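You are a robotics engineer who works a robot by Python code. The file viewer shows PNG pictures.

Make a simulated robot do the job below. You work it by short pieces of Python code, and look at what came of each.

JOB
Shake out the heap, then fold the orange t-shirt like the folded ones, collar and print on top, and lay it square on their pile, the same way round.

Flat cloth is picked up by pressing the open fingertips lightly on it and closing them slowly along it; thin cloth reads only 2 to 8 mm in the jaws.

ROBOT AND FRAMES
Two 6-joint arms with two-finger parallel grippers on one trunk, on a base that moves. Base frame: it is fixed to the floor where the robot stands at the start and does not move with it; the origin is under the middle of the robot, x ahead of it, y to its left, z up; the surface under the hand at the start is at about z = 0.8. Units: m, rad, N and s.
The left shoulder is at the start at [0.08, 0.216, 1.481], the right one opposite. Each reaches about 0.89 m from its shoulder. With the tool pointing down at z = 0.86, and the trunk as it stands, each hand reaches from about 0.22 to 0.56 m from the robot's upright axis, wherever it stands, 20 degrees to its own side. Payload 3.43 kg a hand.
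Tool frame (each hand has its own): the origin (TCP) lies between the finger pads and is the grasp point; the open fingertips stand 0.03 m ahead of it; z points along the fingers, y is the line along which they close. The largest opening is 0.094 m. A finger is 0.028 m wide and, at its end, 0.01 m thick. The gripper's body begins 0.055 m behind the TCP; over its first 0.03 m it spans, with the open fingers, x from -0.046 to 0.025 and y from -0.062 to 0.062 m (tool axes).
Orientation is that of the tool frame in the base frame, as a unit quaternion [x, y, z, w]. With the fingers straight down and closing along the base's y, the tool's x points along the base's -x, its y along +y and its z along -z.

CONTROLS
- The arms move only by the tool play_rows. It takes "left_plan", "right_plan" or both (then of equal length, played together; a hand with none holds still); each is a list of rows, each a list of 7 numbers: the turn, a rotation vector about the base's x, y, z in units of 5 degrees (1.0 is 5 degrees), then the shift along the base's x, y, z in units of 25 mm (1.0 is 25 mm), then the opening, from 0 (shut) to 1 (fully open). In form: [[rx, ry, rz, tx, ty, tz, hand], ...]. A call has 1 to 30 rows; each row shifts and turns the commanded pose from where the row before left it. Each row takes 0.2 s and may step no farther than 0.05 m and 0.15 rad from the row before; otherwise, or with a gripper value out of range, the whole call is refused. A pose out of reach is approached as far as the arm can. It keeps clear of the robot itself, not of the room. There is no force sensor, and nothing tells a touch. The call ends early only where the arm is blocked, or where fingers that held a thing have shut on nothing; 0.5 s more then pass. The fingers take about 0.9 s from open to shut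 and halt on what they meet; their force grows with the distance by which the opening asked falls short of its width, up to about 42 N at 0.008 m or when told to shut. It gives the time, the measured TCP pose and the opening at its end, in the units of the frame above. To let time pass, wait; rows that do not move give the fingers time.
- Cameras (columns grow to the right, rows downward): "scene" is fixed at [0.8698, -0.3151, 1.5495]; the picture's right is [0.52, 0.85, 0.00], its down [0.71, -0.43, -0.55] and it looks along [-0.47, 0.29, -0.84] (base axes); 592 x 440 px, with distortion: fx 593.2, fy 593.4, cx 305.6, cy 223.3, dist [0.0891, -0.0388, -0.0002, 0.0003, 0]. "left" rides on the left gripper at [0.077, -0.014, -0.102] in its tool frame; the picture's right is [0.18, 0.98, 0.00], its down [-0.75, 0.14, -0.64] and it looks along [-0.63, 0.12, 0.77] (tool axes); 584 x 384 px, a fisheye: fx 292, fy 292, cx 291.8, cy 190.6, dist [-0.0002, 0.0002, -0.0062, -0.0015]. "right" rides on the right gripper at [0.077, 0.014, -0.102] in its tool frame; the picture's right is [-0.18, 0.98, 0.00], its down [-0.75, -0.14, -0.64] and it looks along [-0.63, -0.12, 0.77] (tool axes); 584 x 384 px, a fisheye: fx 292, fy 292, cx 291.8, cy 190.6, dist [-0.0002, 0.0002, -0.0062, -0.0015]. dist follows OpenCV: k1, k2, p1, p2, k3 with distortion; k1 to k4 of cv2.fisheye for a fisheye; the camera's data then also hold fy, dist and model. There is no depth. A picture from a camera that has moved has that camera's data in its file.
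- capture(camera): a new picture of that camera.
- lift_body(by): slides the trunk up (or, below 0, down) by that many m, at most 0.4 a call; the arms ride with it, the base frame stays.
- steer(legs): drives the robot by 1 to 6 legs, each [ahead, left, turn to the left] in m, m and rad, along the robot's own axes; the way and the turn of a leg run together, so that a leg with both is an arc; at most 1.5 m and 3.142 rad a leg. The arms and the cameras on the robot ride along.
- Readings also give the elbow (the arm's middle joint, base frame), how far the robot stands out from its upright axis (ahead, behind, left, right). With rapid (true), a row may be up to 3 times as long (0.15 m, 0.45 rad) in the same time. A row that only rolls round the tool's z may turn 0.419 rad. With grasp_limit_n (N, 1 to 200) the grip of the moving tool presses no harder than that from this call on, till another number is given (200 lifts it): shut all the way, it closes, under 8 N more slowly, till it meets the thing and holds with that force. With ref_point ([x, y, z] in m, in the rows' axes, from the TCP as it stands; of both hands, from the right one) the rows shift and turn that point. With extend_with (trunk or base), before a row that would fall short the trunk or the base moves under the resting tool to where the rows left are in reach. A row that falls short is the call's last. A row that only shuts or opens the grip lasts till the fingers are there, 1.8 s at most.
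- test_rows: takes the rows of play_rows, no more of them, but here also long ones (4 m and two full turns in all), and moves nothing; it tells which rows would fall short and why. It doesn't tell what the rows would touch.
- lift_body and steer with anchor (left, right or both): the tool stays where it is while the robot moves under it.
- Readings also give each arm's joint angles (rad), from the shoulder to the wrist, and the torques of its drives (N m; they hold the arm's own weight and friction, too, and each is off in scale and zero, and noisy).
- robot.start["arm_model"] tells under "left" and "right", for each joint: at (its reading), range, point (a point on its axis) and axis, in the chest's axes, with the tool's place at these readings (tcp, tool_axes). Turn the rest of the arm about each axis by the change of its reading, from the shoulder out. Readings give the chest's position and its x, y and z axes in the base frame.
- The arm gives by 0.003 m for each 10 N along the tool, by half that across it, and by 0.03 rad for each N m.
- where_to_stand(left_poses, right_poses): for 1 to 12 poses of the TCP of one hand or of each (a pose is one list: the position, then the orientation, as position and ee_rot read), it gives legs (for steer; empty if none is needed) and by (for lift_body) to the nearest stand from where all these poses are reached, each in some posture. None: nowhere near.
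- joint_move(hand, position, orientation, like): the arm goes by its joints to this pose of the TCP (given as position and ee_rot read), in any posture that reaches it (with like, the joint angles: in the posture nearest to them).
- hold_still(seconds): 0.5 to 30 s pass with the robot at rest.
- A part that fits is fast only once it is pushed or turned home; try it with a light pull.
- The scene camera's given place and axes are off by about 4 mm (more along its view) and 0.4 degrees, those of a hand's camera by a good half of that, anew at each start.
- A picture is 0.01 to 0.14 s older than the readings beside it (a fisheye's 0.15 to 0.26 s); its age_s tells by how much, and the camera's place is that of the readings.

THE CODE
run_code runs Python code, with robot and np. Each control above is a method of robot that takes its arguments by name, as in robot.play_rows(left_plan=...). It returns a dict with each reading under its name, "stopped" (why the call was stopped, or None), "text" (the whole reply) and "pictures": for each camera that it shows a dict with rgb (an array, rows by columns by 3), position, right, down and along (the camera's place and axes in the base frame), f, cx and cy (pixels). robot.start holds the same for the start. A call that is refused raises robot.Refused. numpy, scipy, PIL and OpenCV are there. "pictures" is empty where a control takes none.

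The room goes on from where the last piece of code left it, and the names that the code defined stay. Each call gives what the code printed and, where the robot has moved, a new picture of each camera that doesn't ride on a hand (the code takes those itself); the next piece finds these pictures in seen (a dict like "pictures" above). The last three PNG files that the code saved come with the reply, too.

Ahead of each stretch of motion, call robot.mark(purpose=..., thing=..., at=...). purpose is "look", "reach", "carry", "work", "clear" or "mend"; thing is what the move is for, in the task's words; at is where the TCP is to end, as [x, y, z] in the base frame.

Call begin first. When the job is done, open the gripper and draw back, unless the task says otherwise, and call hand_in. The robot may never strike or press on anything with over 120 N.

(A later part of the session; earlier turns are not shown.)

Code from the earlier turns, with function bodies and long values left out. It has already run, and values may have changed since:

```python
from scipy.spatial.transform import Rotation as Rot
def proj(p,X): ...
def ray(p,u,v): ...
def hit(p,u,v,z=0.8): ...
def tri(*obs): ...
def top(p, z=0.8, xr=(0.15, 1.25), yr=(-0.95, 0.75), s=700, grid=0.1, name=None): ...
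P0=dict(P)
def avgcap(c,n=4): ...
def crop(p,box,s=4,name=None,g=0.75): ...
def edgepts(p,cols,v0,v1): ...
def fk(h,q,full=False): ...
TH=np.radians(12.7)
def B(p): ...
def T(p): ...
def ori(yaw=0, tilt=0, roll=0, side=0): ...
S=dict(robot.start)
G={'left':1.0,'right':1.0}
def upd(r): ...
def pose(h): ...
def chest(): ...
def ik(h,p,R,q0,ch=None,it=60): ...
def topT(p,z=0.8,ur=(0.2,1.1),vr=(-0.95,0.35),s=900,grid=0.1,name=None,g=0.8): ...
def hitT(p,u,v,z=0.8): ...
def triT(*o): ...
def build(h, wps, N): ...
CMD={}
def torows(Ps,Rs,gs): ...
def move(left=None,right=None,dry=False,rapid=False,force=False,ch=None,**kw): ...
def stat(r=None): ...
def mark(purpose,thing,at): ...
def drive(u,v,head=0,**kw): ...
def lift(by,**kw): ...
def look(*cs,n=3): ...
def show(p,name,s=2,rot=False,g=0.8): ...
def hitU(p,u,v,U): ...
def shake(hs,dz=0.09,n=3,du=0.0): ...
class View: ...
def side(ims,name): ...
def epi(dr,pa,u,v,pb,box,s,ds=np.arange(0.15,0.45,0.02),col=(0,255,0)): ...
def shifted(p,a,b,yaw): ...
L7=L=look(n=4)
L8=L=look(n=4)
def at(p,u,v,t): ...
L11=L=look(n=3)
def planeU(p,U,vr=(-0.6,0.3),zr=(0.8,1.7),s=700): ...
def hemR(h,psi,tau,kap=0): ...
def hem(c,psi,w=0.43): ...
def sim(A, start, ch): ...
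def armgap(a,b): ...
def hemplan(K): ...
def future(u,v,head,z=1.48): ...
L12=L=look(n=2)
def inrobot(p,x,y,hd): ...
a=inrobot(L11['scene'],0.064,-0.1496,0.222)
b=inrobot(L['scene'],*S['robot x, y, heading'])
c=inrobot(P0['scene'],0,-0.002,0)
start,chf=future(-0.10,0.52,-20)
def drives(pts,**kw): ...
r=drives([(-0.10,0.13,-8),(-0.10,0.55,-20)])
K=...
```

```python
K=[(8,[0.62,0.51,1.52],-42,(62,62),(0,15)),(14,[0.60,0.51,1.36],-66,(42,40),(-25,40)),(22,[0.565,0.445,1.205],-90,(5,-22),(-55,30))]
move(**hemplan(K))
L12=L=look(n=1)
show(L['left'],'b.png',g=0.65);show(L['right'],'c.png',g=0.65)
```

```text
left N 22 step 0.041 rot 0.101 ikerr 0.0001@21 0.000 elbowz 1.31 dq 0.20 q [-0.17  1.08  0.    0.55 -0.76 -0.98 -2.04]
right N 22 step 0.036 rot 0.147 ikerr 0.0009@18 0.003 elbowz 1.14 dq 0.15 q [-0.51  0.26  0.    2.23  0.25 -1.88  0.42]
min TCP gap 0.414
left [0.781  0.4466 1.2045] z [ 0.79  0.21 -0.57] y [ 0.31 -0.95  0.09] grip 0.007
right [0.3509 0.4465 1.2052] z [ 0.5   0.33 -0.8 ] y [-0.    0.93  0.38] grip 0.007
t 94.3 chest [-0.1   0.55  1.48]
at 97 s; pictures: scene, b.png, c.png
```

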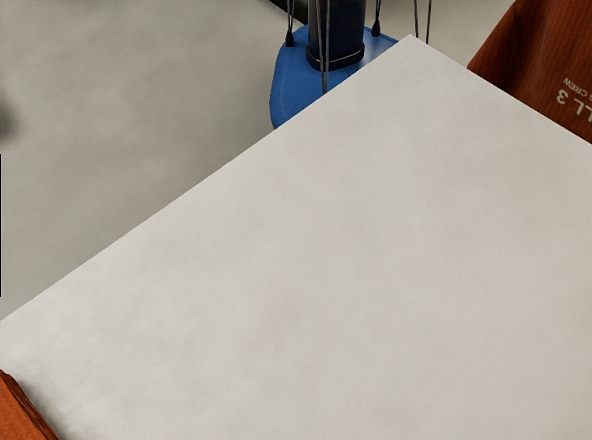

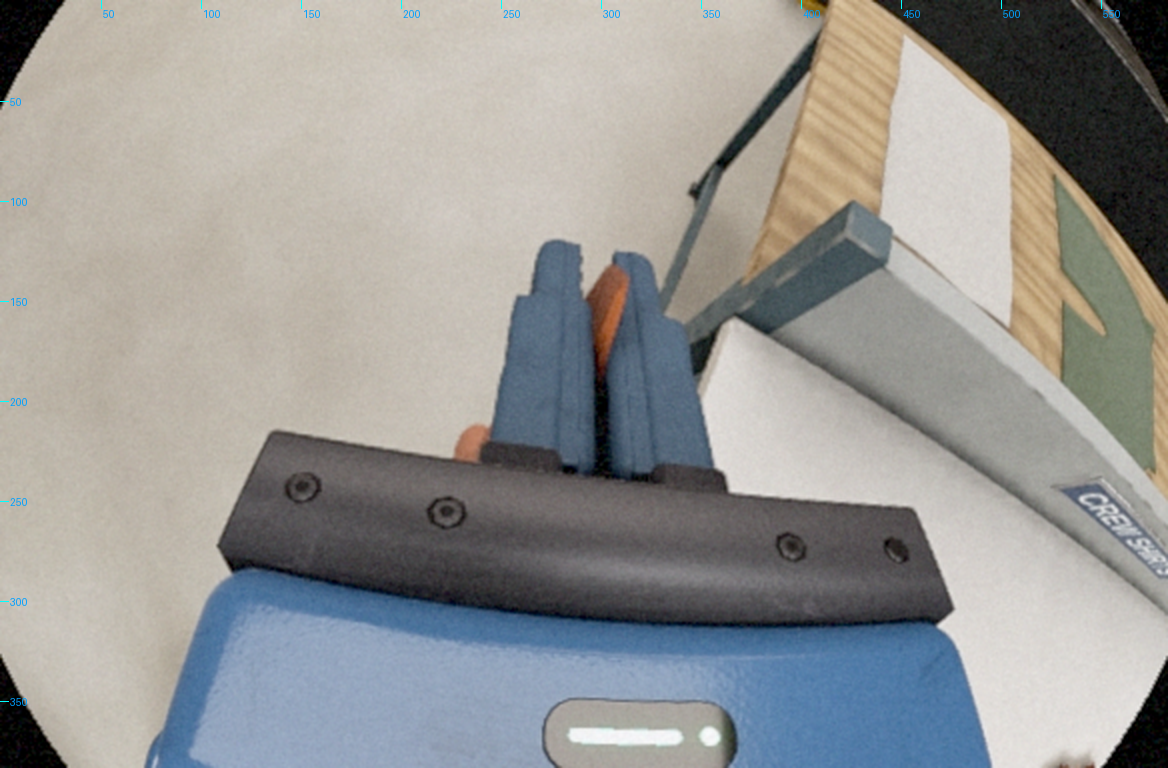

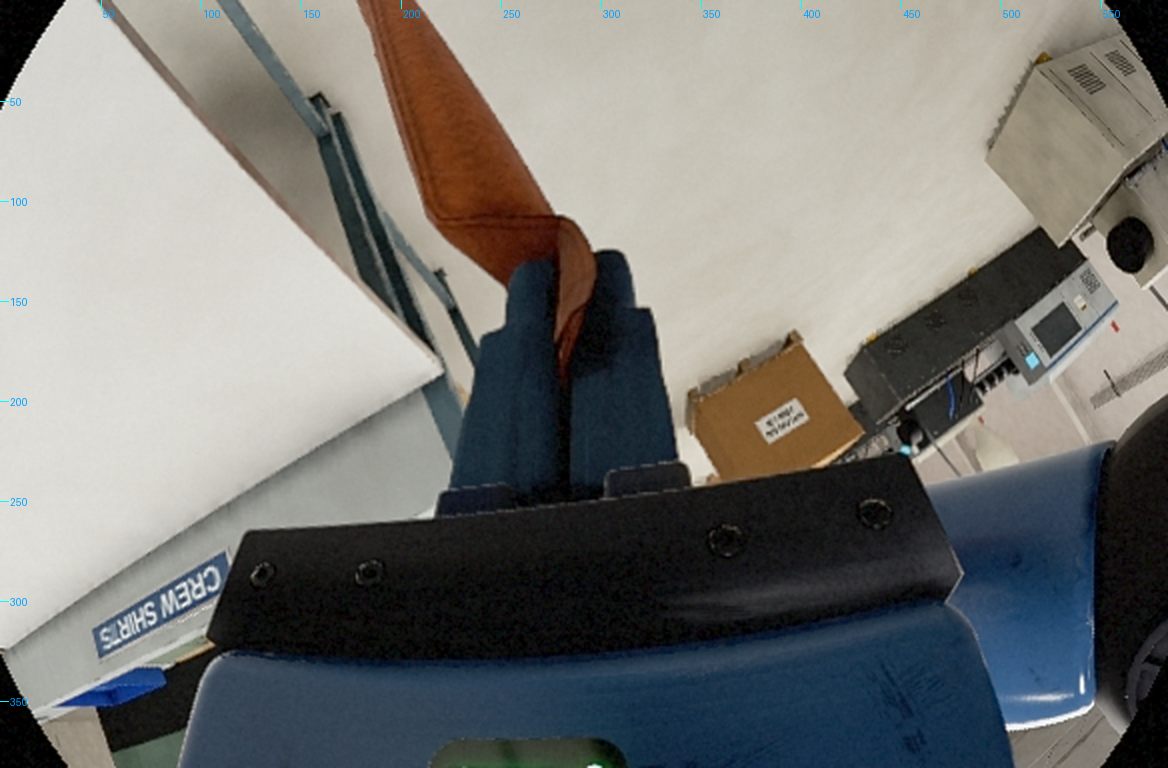

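```python
mark('work','lay the orange t-shirt flat, face down',[0.565,-0.415,0.885])
r=lift(-0.32)
if not r['stopped']:
    r=drives([(-0.10,-0.31,-20)])
L13=L=look(n=2)
topT(L['scene'],0.805,(0.15,1.05),(-0.65,0.35),1000,name='a.png')
show(L['left'],'b.png',g=0.65);show(L['right'],'c.png',g=0.65)
```

```text
left [0.7807 0.4489 0.8854] z [ 0.79  0.2  -0.57] y [ 0.31 -0.95  0.09] grip 0.007
right [0.351  0.4485 0.8865] z [ 0.5   0.33 -0.8 ] y [-0.    0.93  0.38] grip 0.007
t 102.0 chest [-0.1    0.552  1.16 ]
left [ 0.7815 -0.4227  0.8847] z [ 0.8   0.2  -0.57] y [ 0.3  -0.95  0.09] grip 0.007
right [ 0.352  -0.4191  0.8861] z [ 0.5   0.32 -0.8 ] y [0.01 0.93 0.37] grip 0.007
t 107.5 chest [-0.098 -0.312  1.16 ]
[-0.0266, -0.3267, -0.129]
at 109 s; pictures: scene, a.png, b.png, c.png
```

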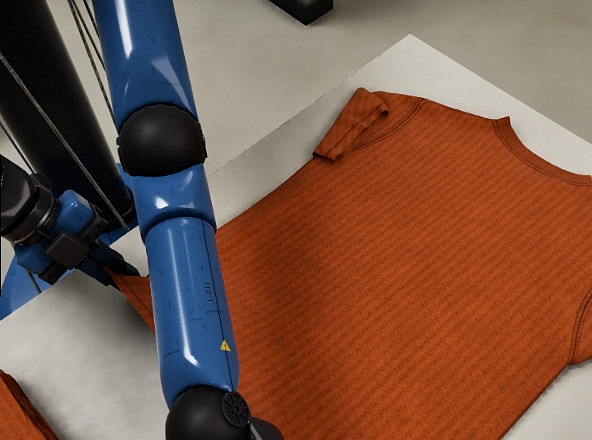

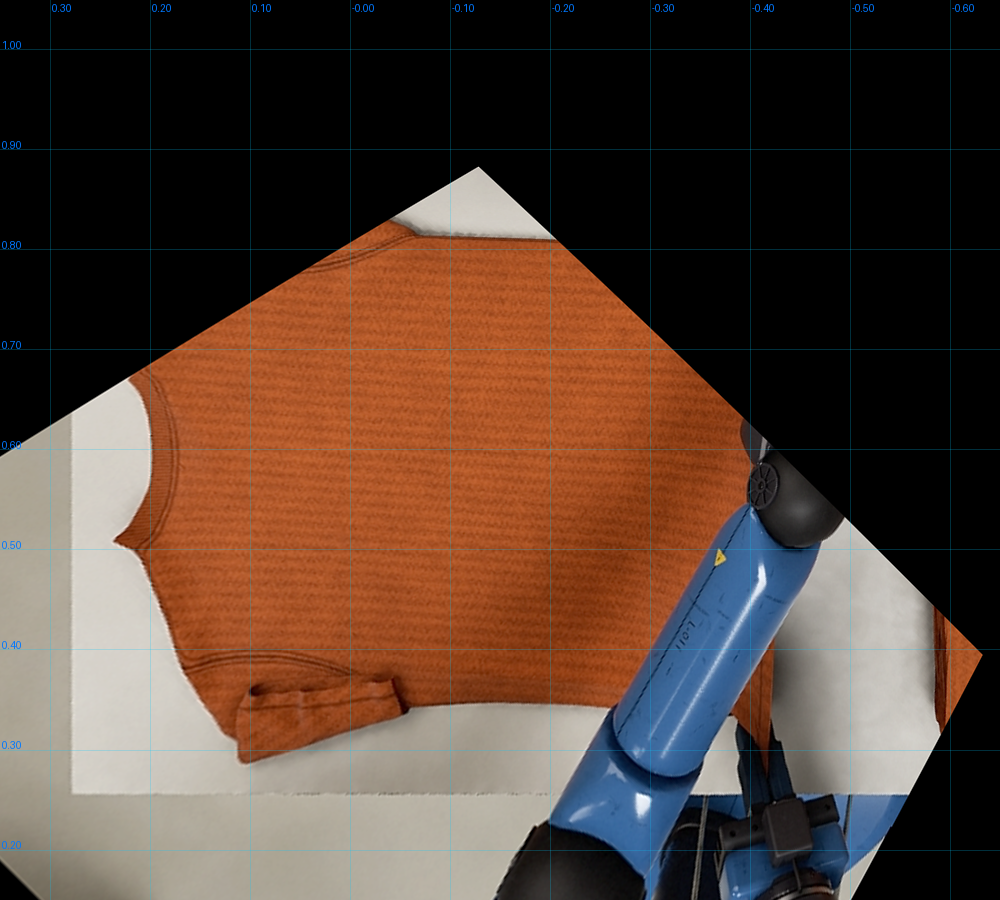

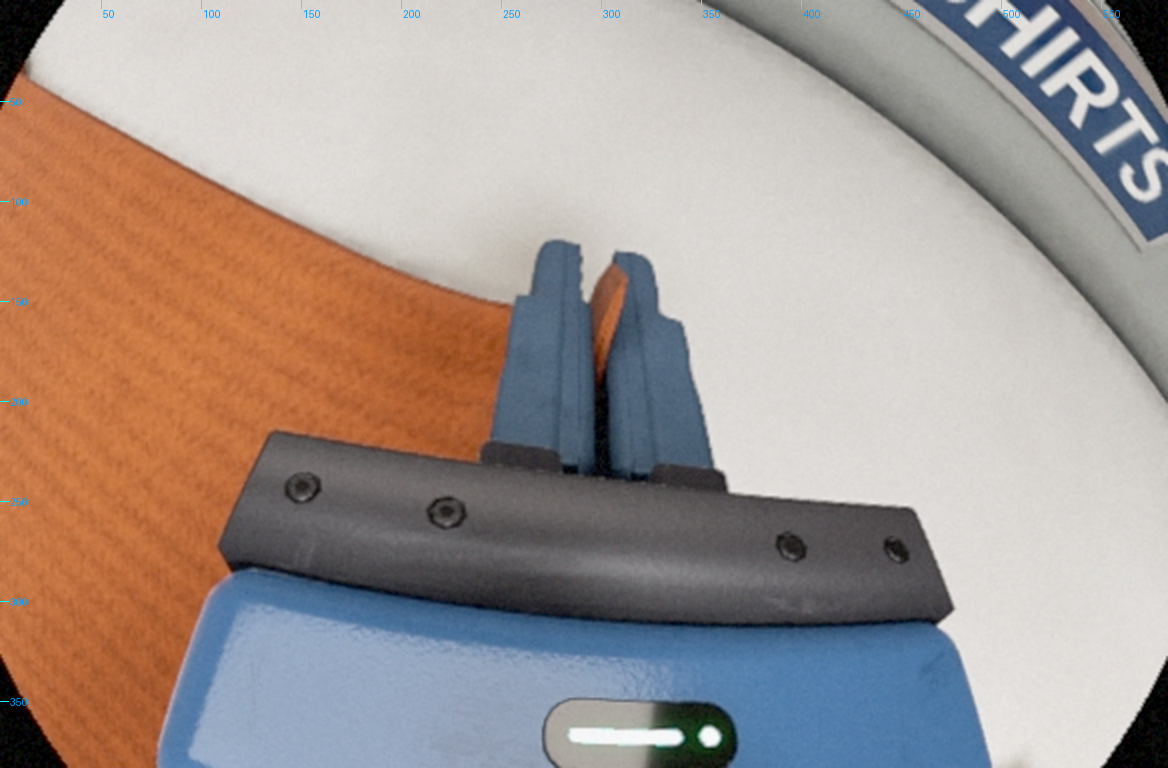

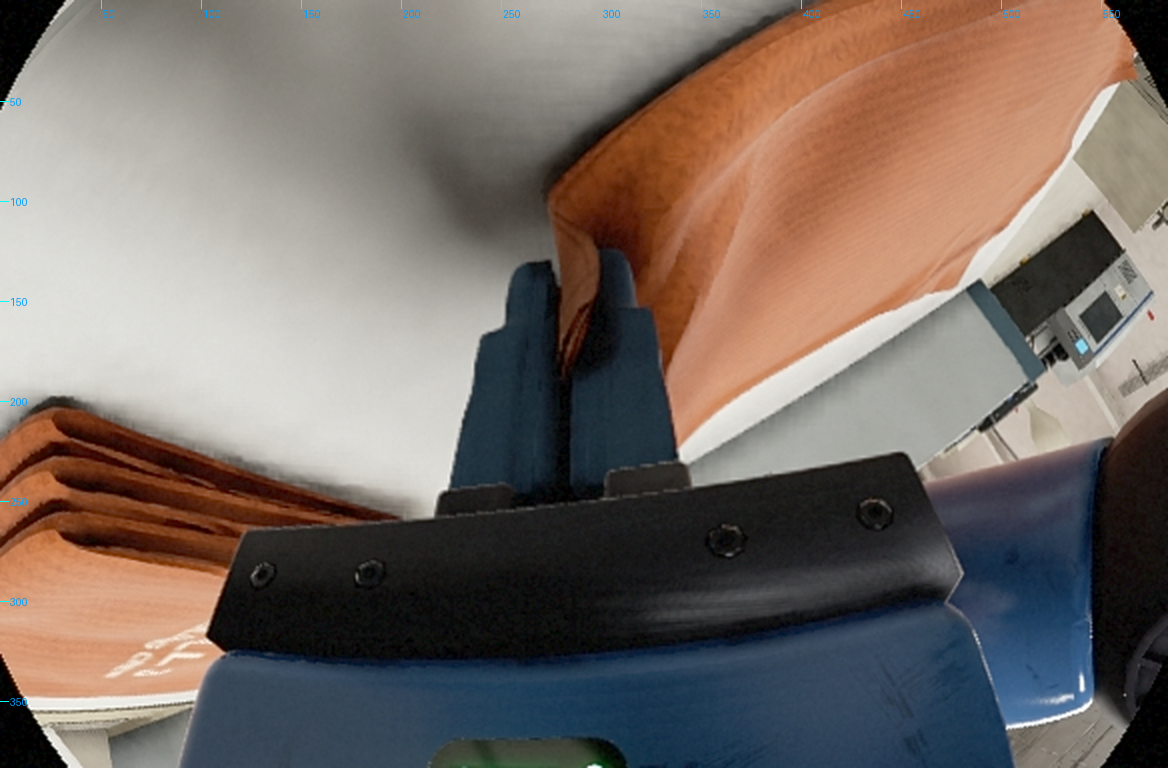

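```python
Rl0=pose('left')[1];Rr0=pose('right')[1]
mark('work','lay the orange t-shirt flat, face down',[0.565,-0.45,0.845])
move(left=[(4,[0.783,-0.452,0.846])],right=[(4,[0.350,-0.450,0.846])])
mark('clear','orange t-shirt',[0.565,-0.49,0.90])
move(left=[(1,None,None,0.45),(3,[0.783,-0.454,0.846]),(6,[0.785,-0.485,0.862]),(8,[0.78,-0.495,0.90])],
     right=[(1,None,None,0.45),(3,[0.350,-0.452,0.846]),(6,[0.348,-0.482,0.866]),(8,[0.35,-0.488,0.90])])
r=lift(0.25)
L14=L=look(n=2)
topT(L['scene'],0.805,(0.15,1.05),(-0.65,0.35),1000,name='a.png')
show(L['left'],'b.png',g=0.65);show(L['right'],'c.png',g=0.65)
```

```text
left N 4 step 0.012 rot 0.000 ikerr 0.0154@4 0.029 elbowz 1.04 dq 0.24 q [-0.21  1.25  0.    0.08 -0.93 -0.78 -1.75]
right N 4 step 0.013 rot 0.000 ikerr 0.0000@2 0.000 elbowz 0.81 dq 0.03 q [-0.42  0.17  0.    2.2   0.29 -1.78  0.34]
min TCP gap 0.430
Traceback (most recent call last):
  File "code41", line 4, in <module>
    move(left=[(4,[0.783,-0.452,0.846])],right=[(4,[0.350,-0.450,0.846])])
    ~~~~^^^^^^^^^^^^^^^^^^^^^^^^^^^^^^^^^^^^^^^^^^^^^^^^^^^^^^^^^^^^^^^^^^
  File "code6", line 40, in move
    if not ok and not force: raise Exception('plan not ok')
                             ^^^^^^^^^^^^^^^^^^^^^^^^^^^^^^
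Exception: plan not ok
at 109 s; pictures: none, as the robot has not moved
```

```python
Rl1=hemR('left',-92,5,-57)
mark('work','lay the orange t-shirt flat, face down',[0.565,-0.45,0.845])
move(left=[(4,[0.783,-0.452,0.846],Rl1)],right=[(4,[0.350,-0.450,0.846])])
mark('clear','orange t-shirt',[0.565,-0.49,0.90])
move(left=[(1,None,None,0.45),(3,[0.783,-0.454,0.846],Rl1),(6,[0.778,-0.485,0.866]),(8,[0.765,-0.49,0.90],hemR('left',-105,5,-57))],
     right=[(1,None,None,0.45),(3,[0.350,-0.452,0.846]),(6,[0.348,-0.482,0.866]),(8,[0.35,-0.488,0.90])])
r=lift(0.25)
L14=L=look(n=2)
topT(L['scene'],0.805,(0.15,1.05),(-0.65,0.35),1000,name='a.png')
show(L['left'],'b.png',g=0.65);show(L['right'],'c.png',g=0.65)
```

```text
left N 4 step 0.012 rot 0.084 ikerr 0.0000@1 0.000 elbowz 0.98 dq 0.10 q [-0.14  0.96  0.    0.65 -0.52 -0.72 -2.41]
right N 4 step 0.013 rot 0.000 ikerr 0.0000@2 0.000 elbowz 0.81 dq 0.03 q [-0.42  0.17  0.    2.2   0.29 -1.78  0.34]
min TCP gap 0.430
left [ 0.7823 -0.4519  0.8458] z [ 0.84 -0.08 -0.54] y [-0.03 -1.    0.09] grip 0.007
right [ 0.3502 -0.4493  0.8462] z [ 0.5   0.32 -0.8 ] y [0.01 0.93 0.37] grip 0.007
t 109.9 chest [-0.098 -0.312  1.16 ]
left N 8 step 0.021 rot 0.045 ikerr 0.0000@1 0.000 elbowz 0.97 dq 0.12 q [-0.15  0.92  0.    0.9  -0.2  -0.84 -2.8 ]
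right N 8 step 0.020 rot 0.000 ikerr 0.0001@4 0.000 elbowz 0.81 dq 0.06 q [-0.31  0.28  0.    2.27  0.38 -1.97  0.33]
min TCP gap 0.415
left [ 0.7647 -0.49    0.9001] z [ 0.8  -0.26 -0.54] y [-0.26 -0.96  0.08] grip 0.042
right [ 0.3498 -0.4883  0.9006] z [ 0.5   0.32 -0.8 ] y [0.01 0.93 0.37] grip 0.042
t 113.3 chest [-0.098 -0.312  1.16 ]
left [ 0.7652 -0.4893  1.1488] z [ 0.8  -0.26 -0.55] y [-0.26 -0.96  0.09] grip 0.042
right [ 0.3505 -0.4877  1.1492] z [ 0.5   0.32 -0.8 ] y [0.01 0.93 0.37] grip 0.042
t 117.0 chest [-0.098 -0.312  1.41 ]
at 117 s; pictures: scene, a.png, b.png, c.png
```

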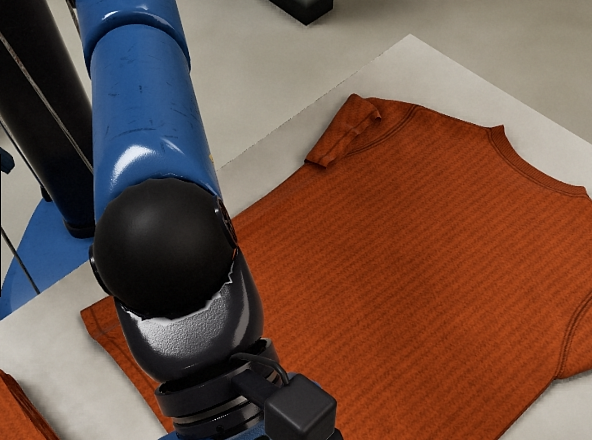

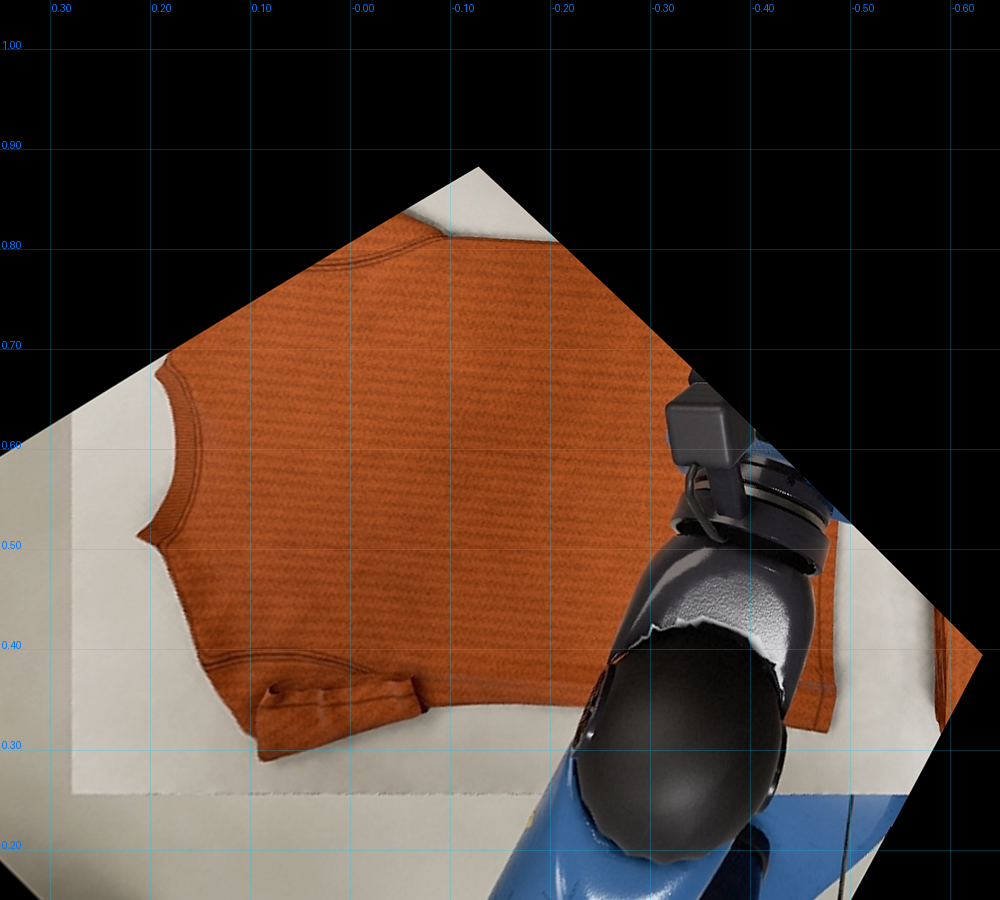

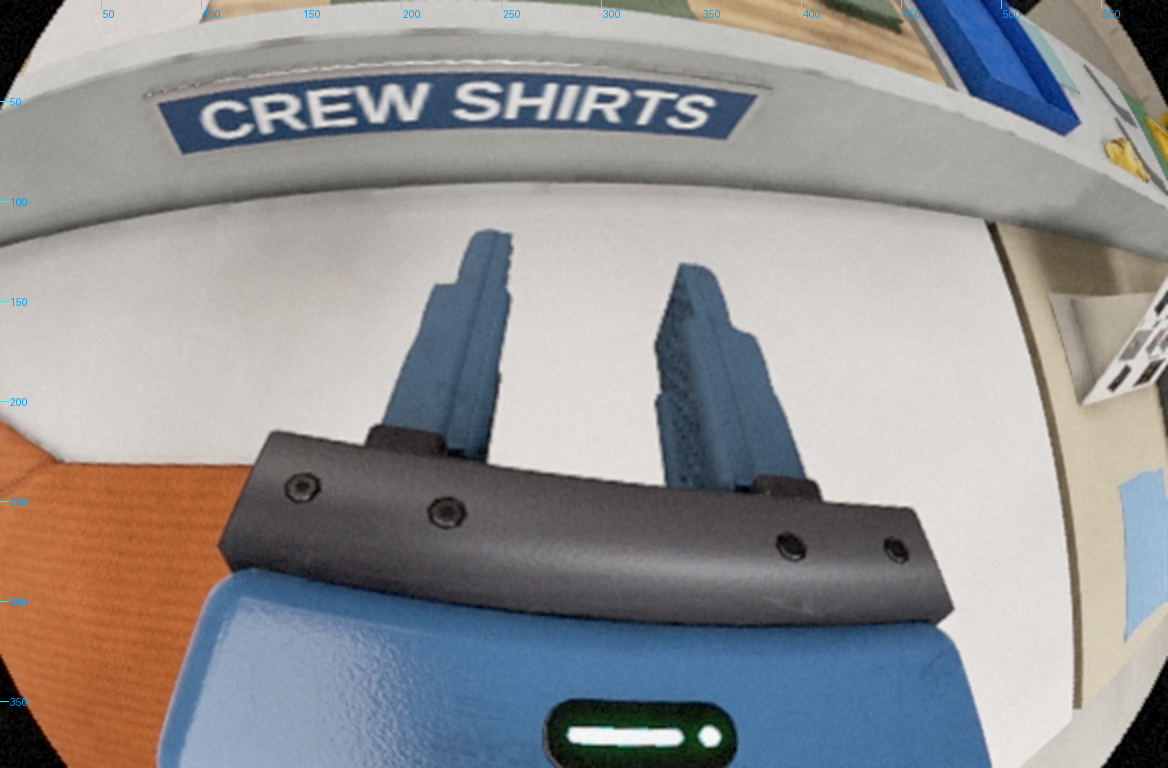

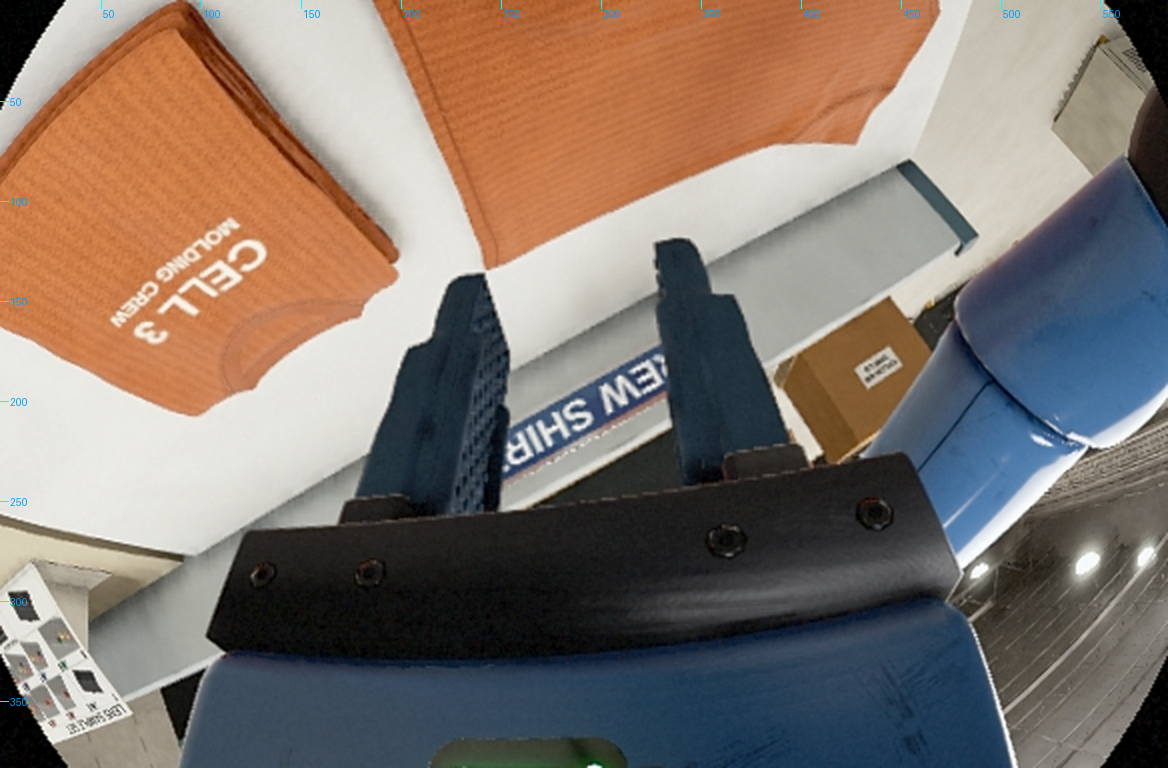

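```python
L14=L=look(n=4)
topT(L['right'],0.805,(0.2,1.05),(-0.95,0.35),1000,name='a.png')
crop(L['scene'],(280,70,450,200),6,'b.png',0.6)
crop(L['right'],(330,0,490,110),6,'c.png',0.8)
print('armpit far',triT((L['scene'],555,379),(L['left'],28,230)),triT((L['scene'],555,379),(L['right'],386,72)))
```

```text
armpit far (array([ 0.8173, -0.0922,  0.7955]), array([0.0023, 0.0023])) (array([ 0.817 , -0.1063,  0.8059]), array([0.009, 0.009]))
at 117 s; pictures: a.png, b.png, c.png
```

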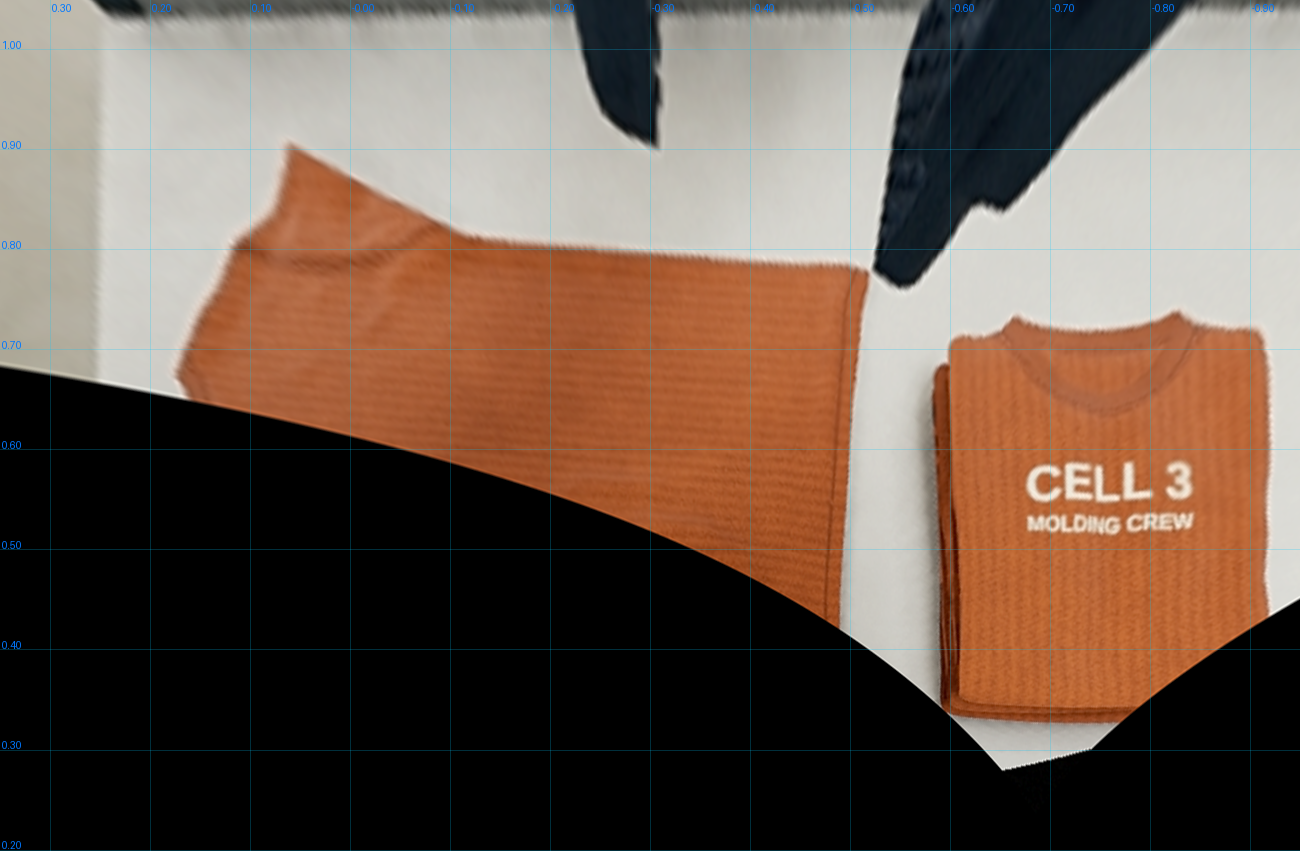

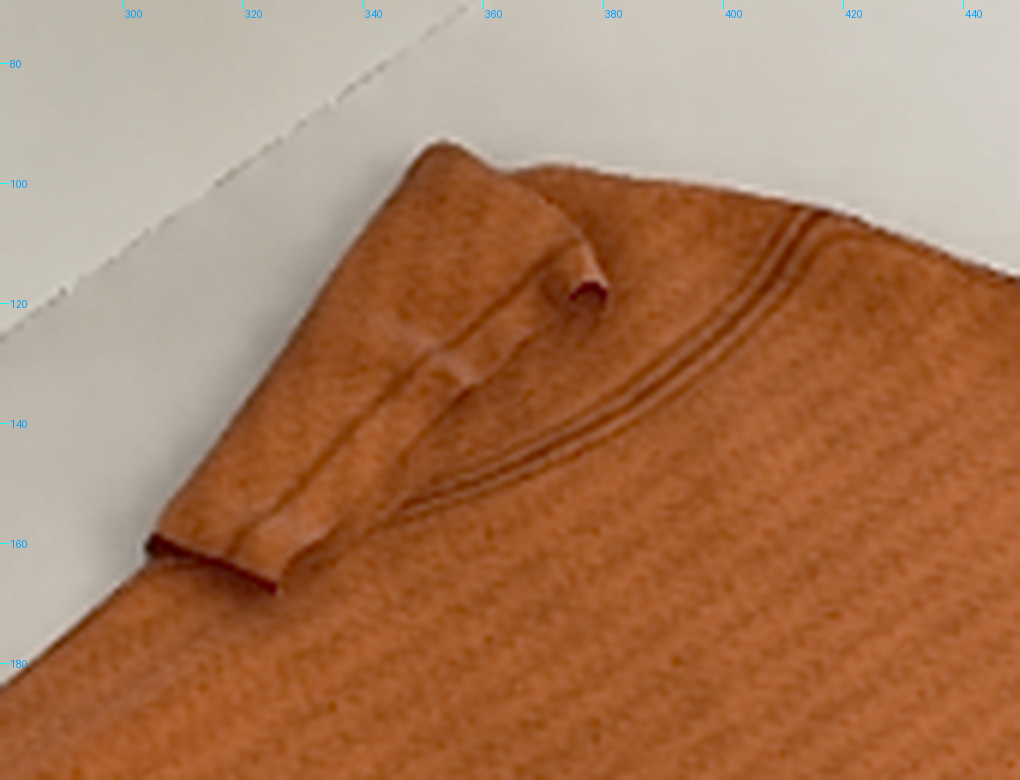

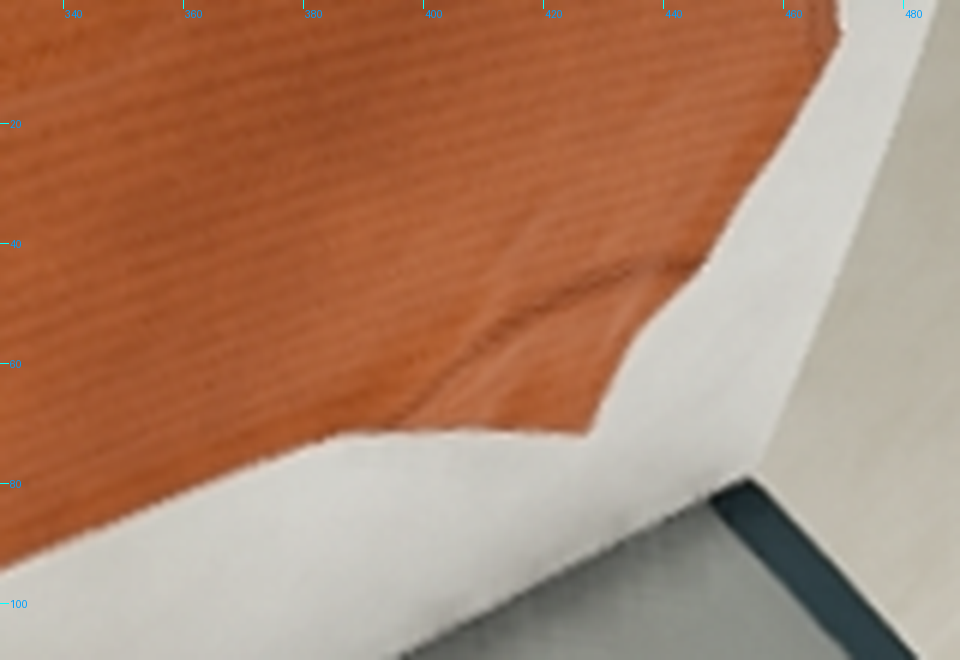

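```python
topT(L14['right'],0.858,(0.28,0.75),(-0.95,-0.5),1600,0.05,name='c.png')
mark('reach','near sleeve and hem corner of the orange t-shirt',[0.35,0.015,0.88])
r=drives([(0.02,-0.22,0)])
A=dict(left=[(9,[0.66,-0.02,1.06],ori(0,32,-115)),(16,[0.46,0.01,0.96],ori(0,14,-60)),(23,[0.35,0.015,0.885],ori(0,0,-2),0.62)],
       right=[(12,[0.40,-0.43,0.98],ori(0,15,50)),(23,[0.335,-0.45,0.885],ori(0,0,84),0.48)])
move(**A,dry=True);
```

```text
left [ 0.8906 -0.0886  1.1488] z [ 0.84  0.03 -0.54] y [ 0.09 -0.99  0.09] grip 0.042
right [ 0.5    -0.2284  1.1494] z [ 0.36  0.47 -0.8 ] y [-0.31  0.87  0.37] grip 0.042
t 119.2 chest [ 0.019 -0.216  1.41 ]
[0.0655, -0.2076, 0.228]
left N 23 step 0.035 rot 0.148 ikerr 0.0000@1 0.000 elbowz 1.05 dq 0.15 q [ 0.06 -0.28  0.    2.09 -0.   -1.81 -0.1 ]
right N 23 step 0.031 rot 0.072 ikerr 0.0038@4 0.014 elbowz 1.05 dq 0.12 q [ 0.08 -0.32  0.    2.12  0.   -1.8  -1.54]
min TCP gap 0.414
at 119 s; pictures: scene, c.png
```

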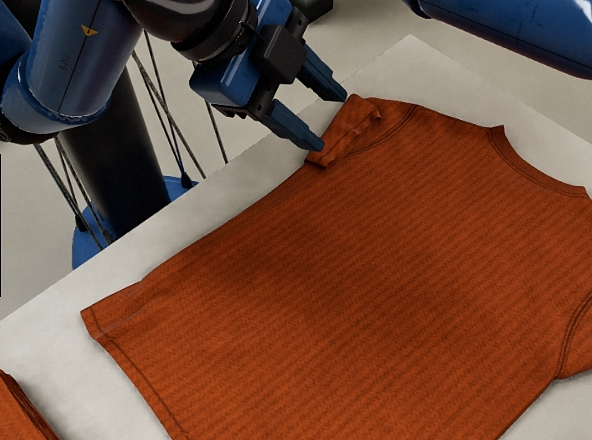

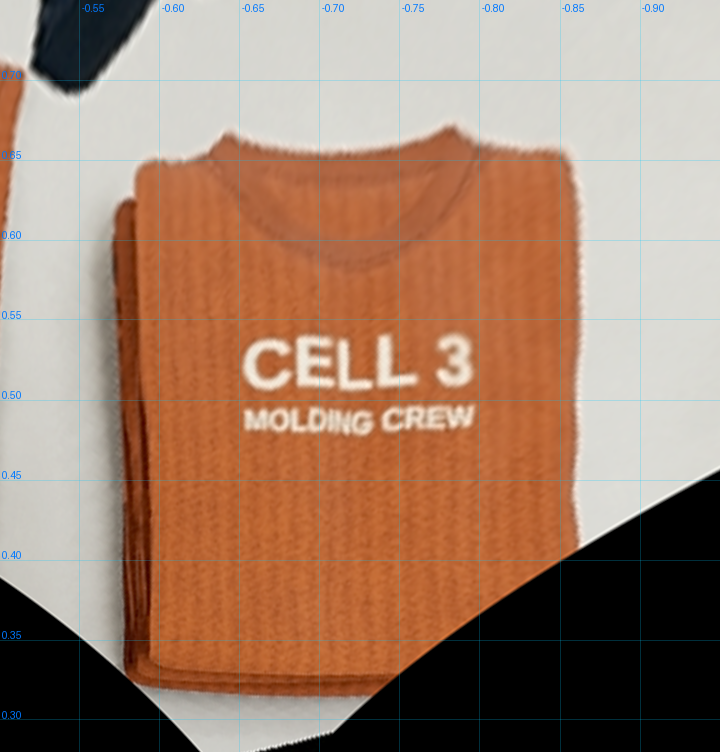

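```python
L15=look(n=3)
topT(L15['scene'],0.805,(0.22,0.9),(-0.6,0.3),1400,0.05,name='a.png')
move(**A)
L16=L=look(n=2)
show(L['left'],'b.png',g=0.8);show(L['right'],'c.png',g=0.8)
```

```text
left N 23 step 0.035 rot 0.148 ikerr 0.0000@1 0.000 elbowz 1.05 dq 0.15 q [ 0.06 -0.28  0.    2.09 -0.   -1.81 -0.1 ]
right N 23 step 0.031 rot 0.072 ikerr 0.0038@4 0.014 elbowz 1.05 dq 0.12 q [ 0.08 -0.32  0.    2.12  0.   -1.8  -1.54]
min TCP gap 0.414
left [ 0.8162 -0.0643  1.1244] z [ 0.75  0.06 -0.66] y [ 0.33 -0.9   0.29] grip 0.045
right [ 0.4745 -0.2934  1.104 ] z [ 0.32  0.39 -0.86] y [-0.41  0.88  0.24] grip 0.042
t 120.7 chest [ 0.018 -0.218  1.41 ]
at 121 s; pictures: scene, a.png, b.png, c.png
```

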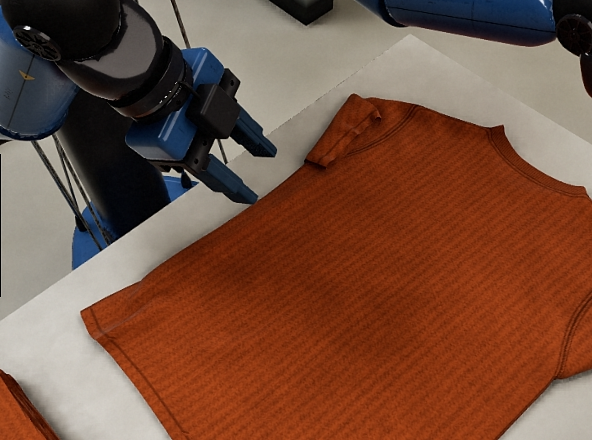

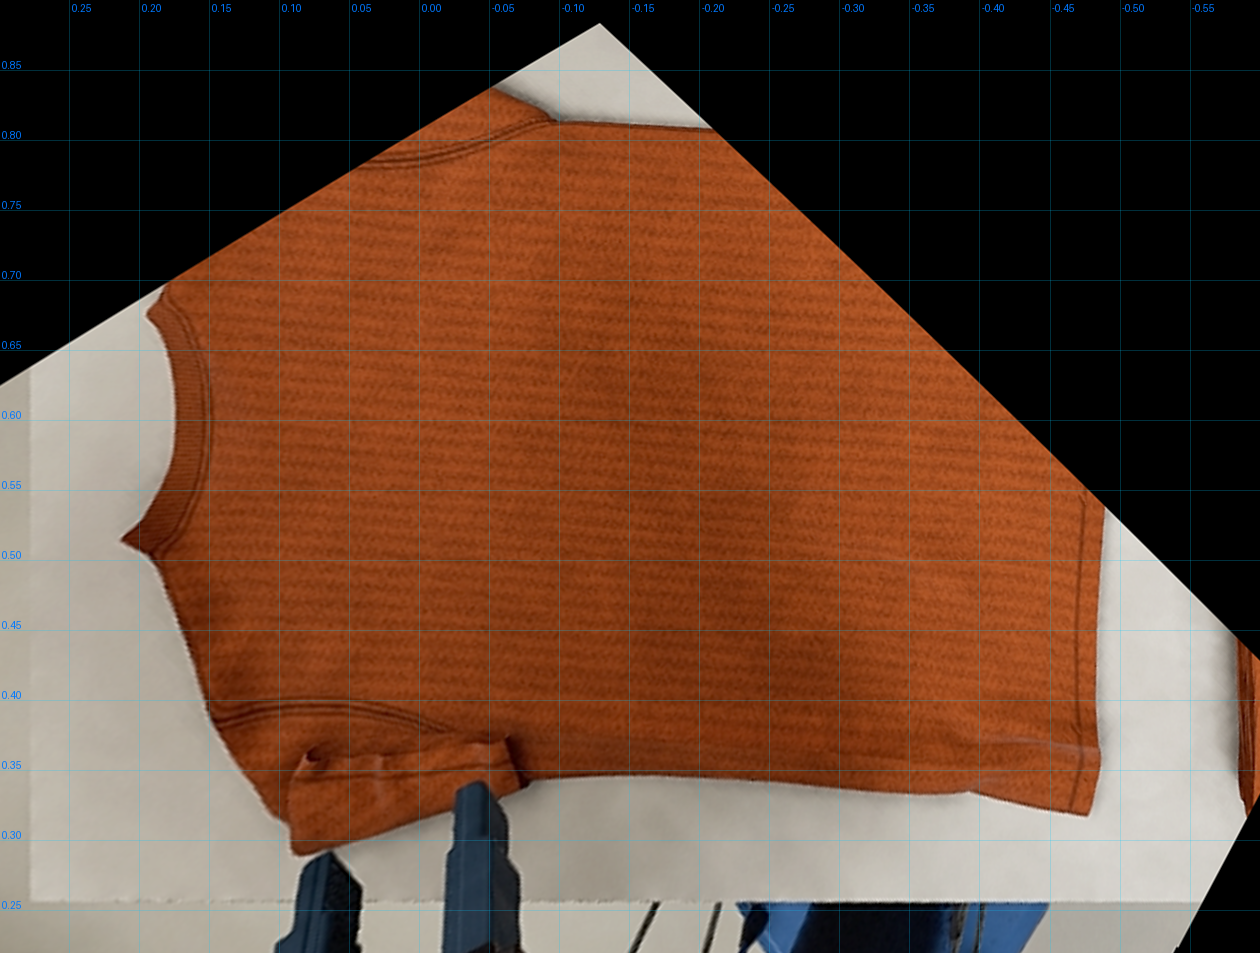

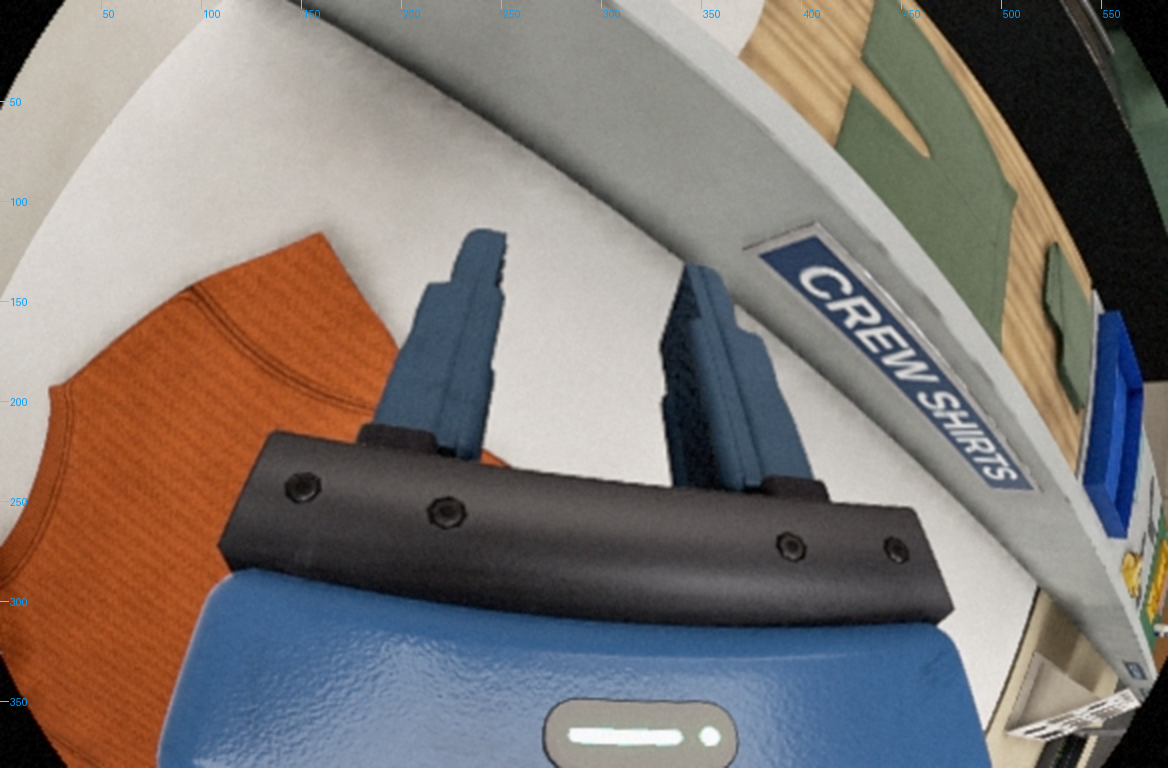

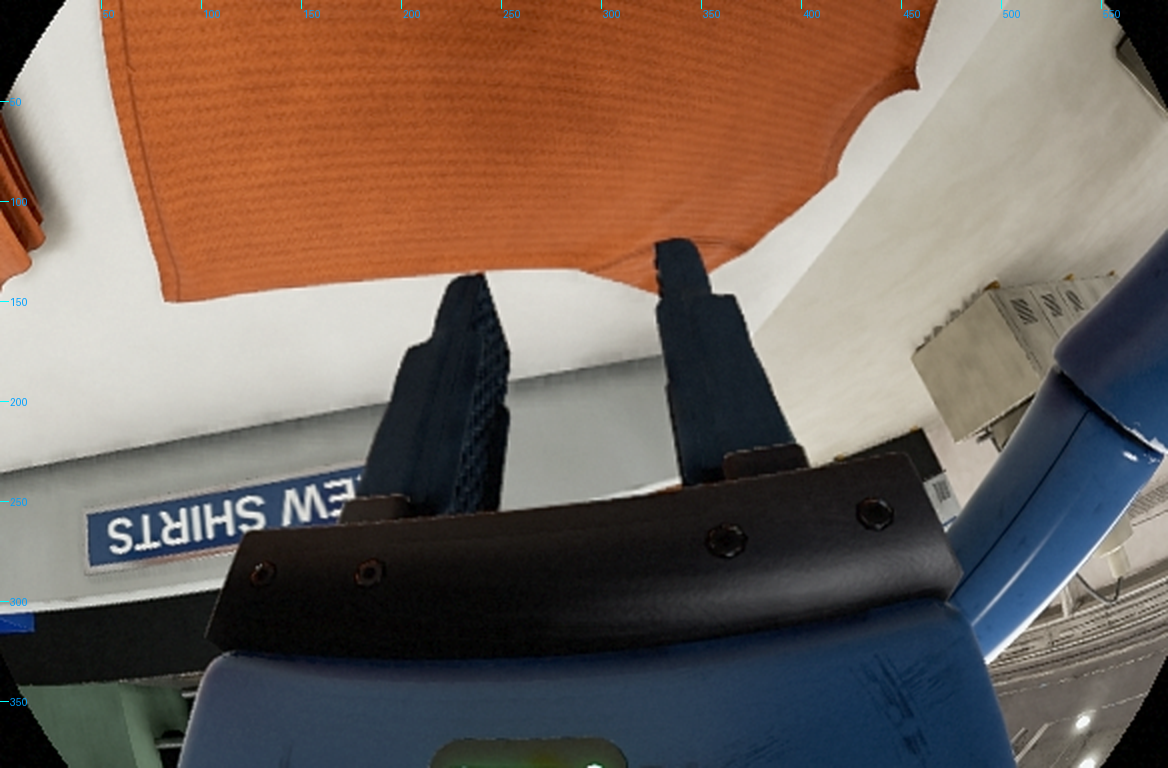

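```python
print(S['text'][:700])
CMD.clear(); G['left']=S['left_grip_width']/0.094; G['right']=S['right_grip_width']/0.094
L16=L=look(n=4)
side([topT(L['left'],0.803,(0.45,1.0),(-0.25,0.3),1200,0.05),topT(L['right'],0.803,(0.45,1.0),(-0.6,0.3),1200,0.05)],'a.png')
print('collar far',triT((L['left'],24.5,193),(L['scene'],584,187),(L['right'],418,87)))
print('collar near',triT((L['scene'],503,124),(L['right'],459,44)))
print('sleeve tip',triT((L['left'],160.5,116),(L14['right'],427,72)))
print('hem far',triT((L['right'],82.5,150.5),(L14['right'],243.5,134)))
print('armpit',triT((L['right'],289,134.5),(L['scene'],555,379),(L14['left'],28,230)))
crop(L['left'],(0,90,220,300),5,'b.png',0.8)
```

```text
time: 120.7
left_position: [0.8104, 0.1167, 1.1244]
left_ee_rot: [0.854, 0.315, 0.413, 0.02]
left_grip_width: 0.045
left_joint angles: [-0.131, 0.714, 0.0, 1.288, -0.176, -1.166, -2.529]
left_joint torques: [0.21, 21.33, -0.65, 8.11, 0.1, 1.07, -0.25]
left_elbow: [0.36, 0.043, 1.161]
right_position: [0.5274, -0.1819, 1.104]
right_ee_rot: [-0.286, 0.922, 0.186, 0.182]
right_grip_width: 0.042
right_joint angles: [-0.194, 0.145, 0.0, 2.321, 0.358, -2.014, 0.044]
right_joint torques: [-0.13, 10.89, -1.47, 5.88, 0.17, 0.48, 0.02]
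right_elbow: [0.2719, -0.366, 1.057]
right hand out of reach, approached as far as the arm can: row 3 (row 3: joint 5 at its end (1 is at the shoulder); short by 0.009 m
collar far (array([0.6804, 0.1893, 0.8042]), array([0.0014, 0.0057, 0.0046]))
collar near (array([0.5271, 0.1836, 0.8311]), array([0.0055, 0.0055]))
sleeve tip (array([0.892 , 0.0521, 0.8119]), array([0.0033, 0.0033]))
hem far (array([ 0.7869, -0.5174,  0.8002]), array([0.0018, 0.0018]))
armpit (array([ 0.8156, -0.1041,  0.812 ]), array([0.0022, 0.0041, 0.0019]))
at 121 s; pictures: a.png, b.png
```

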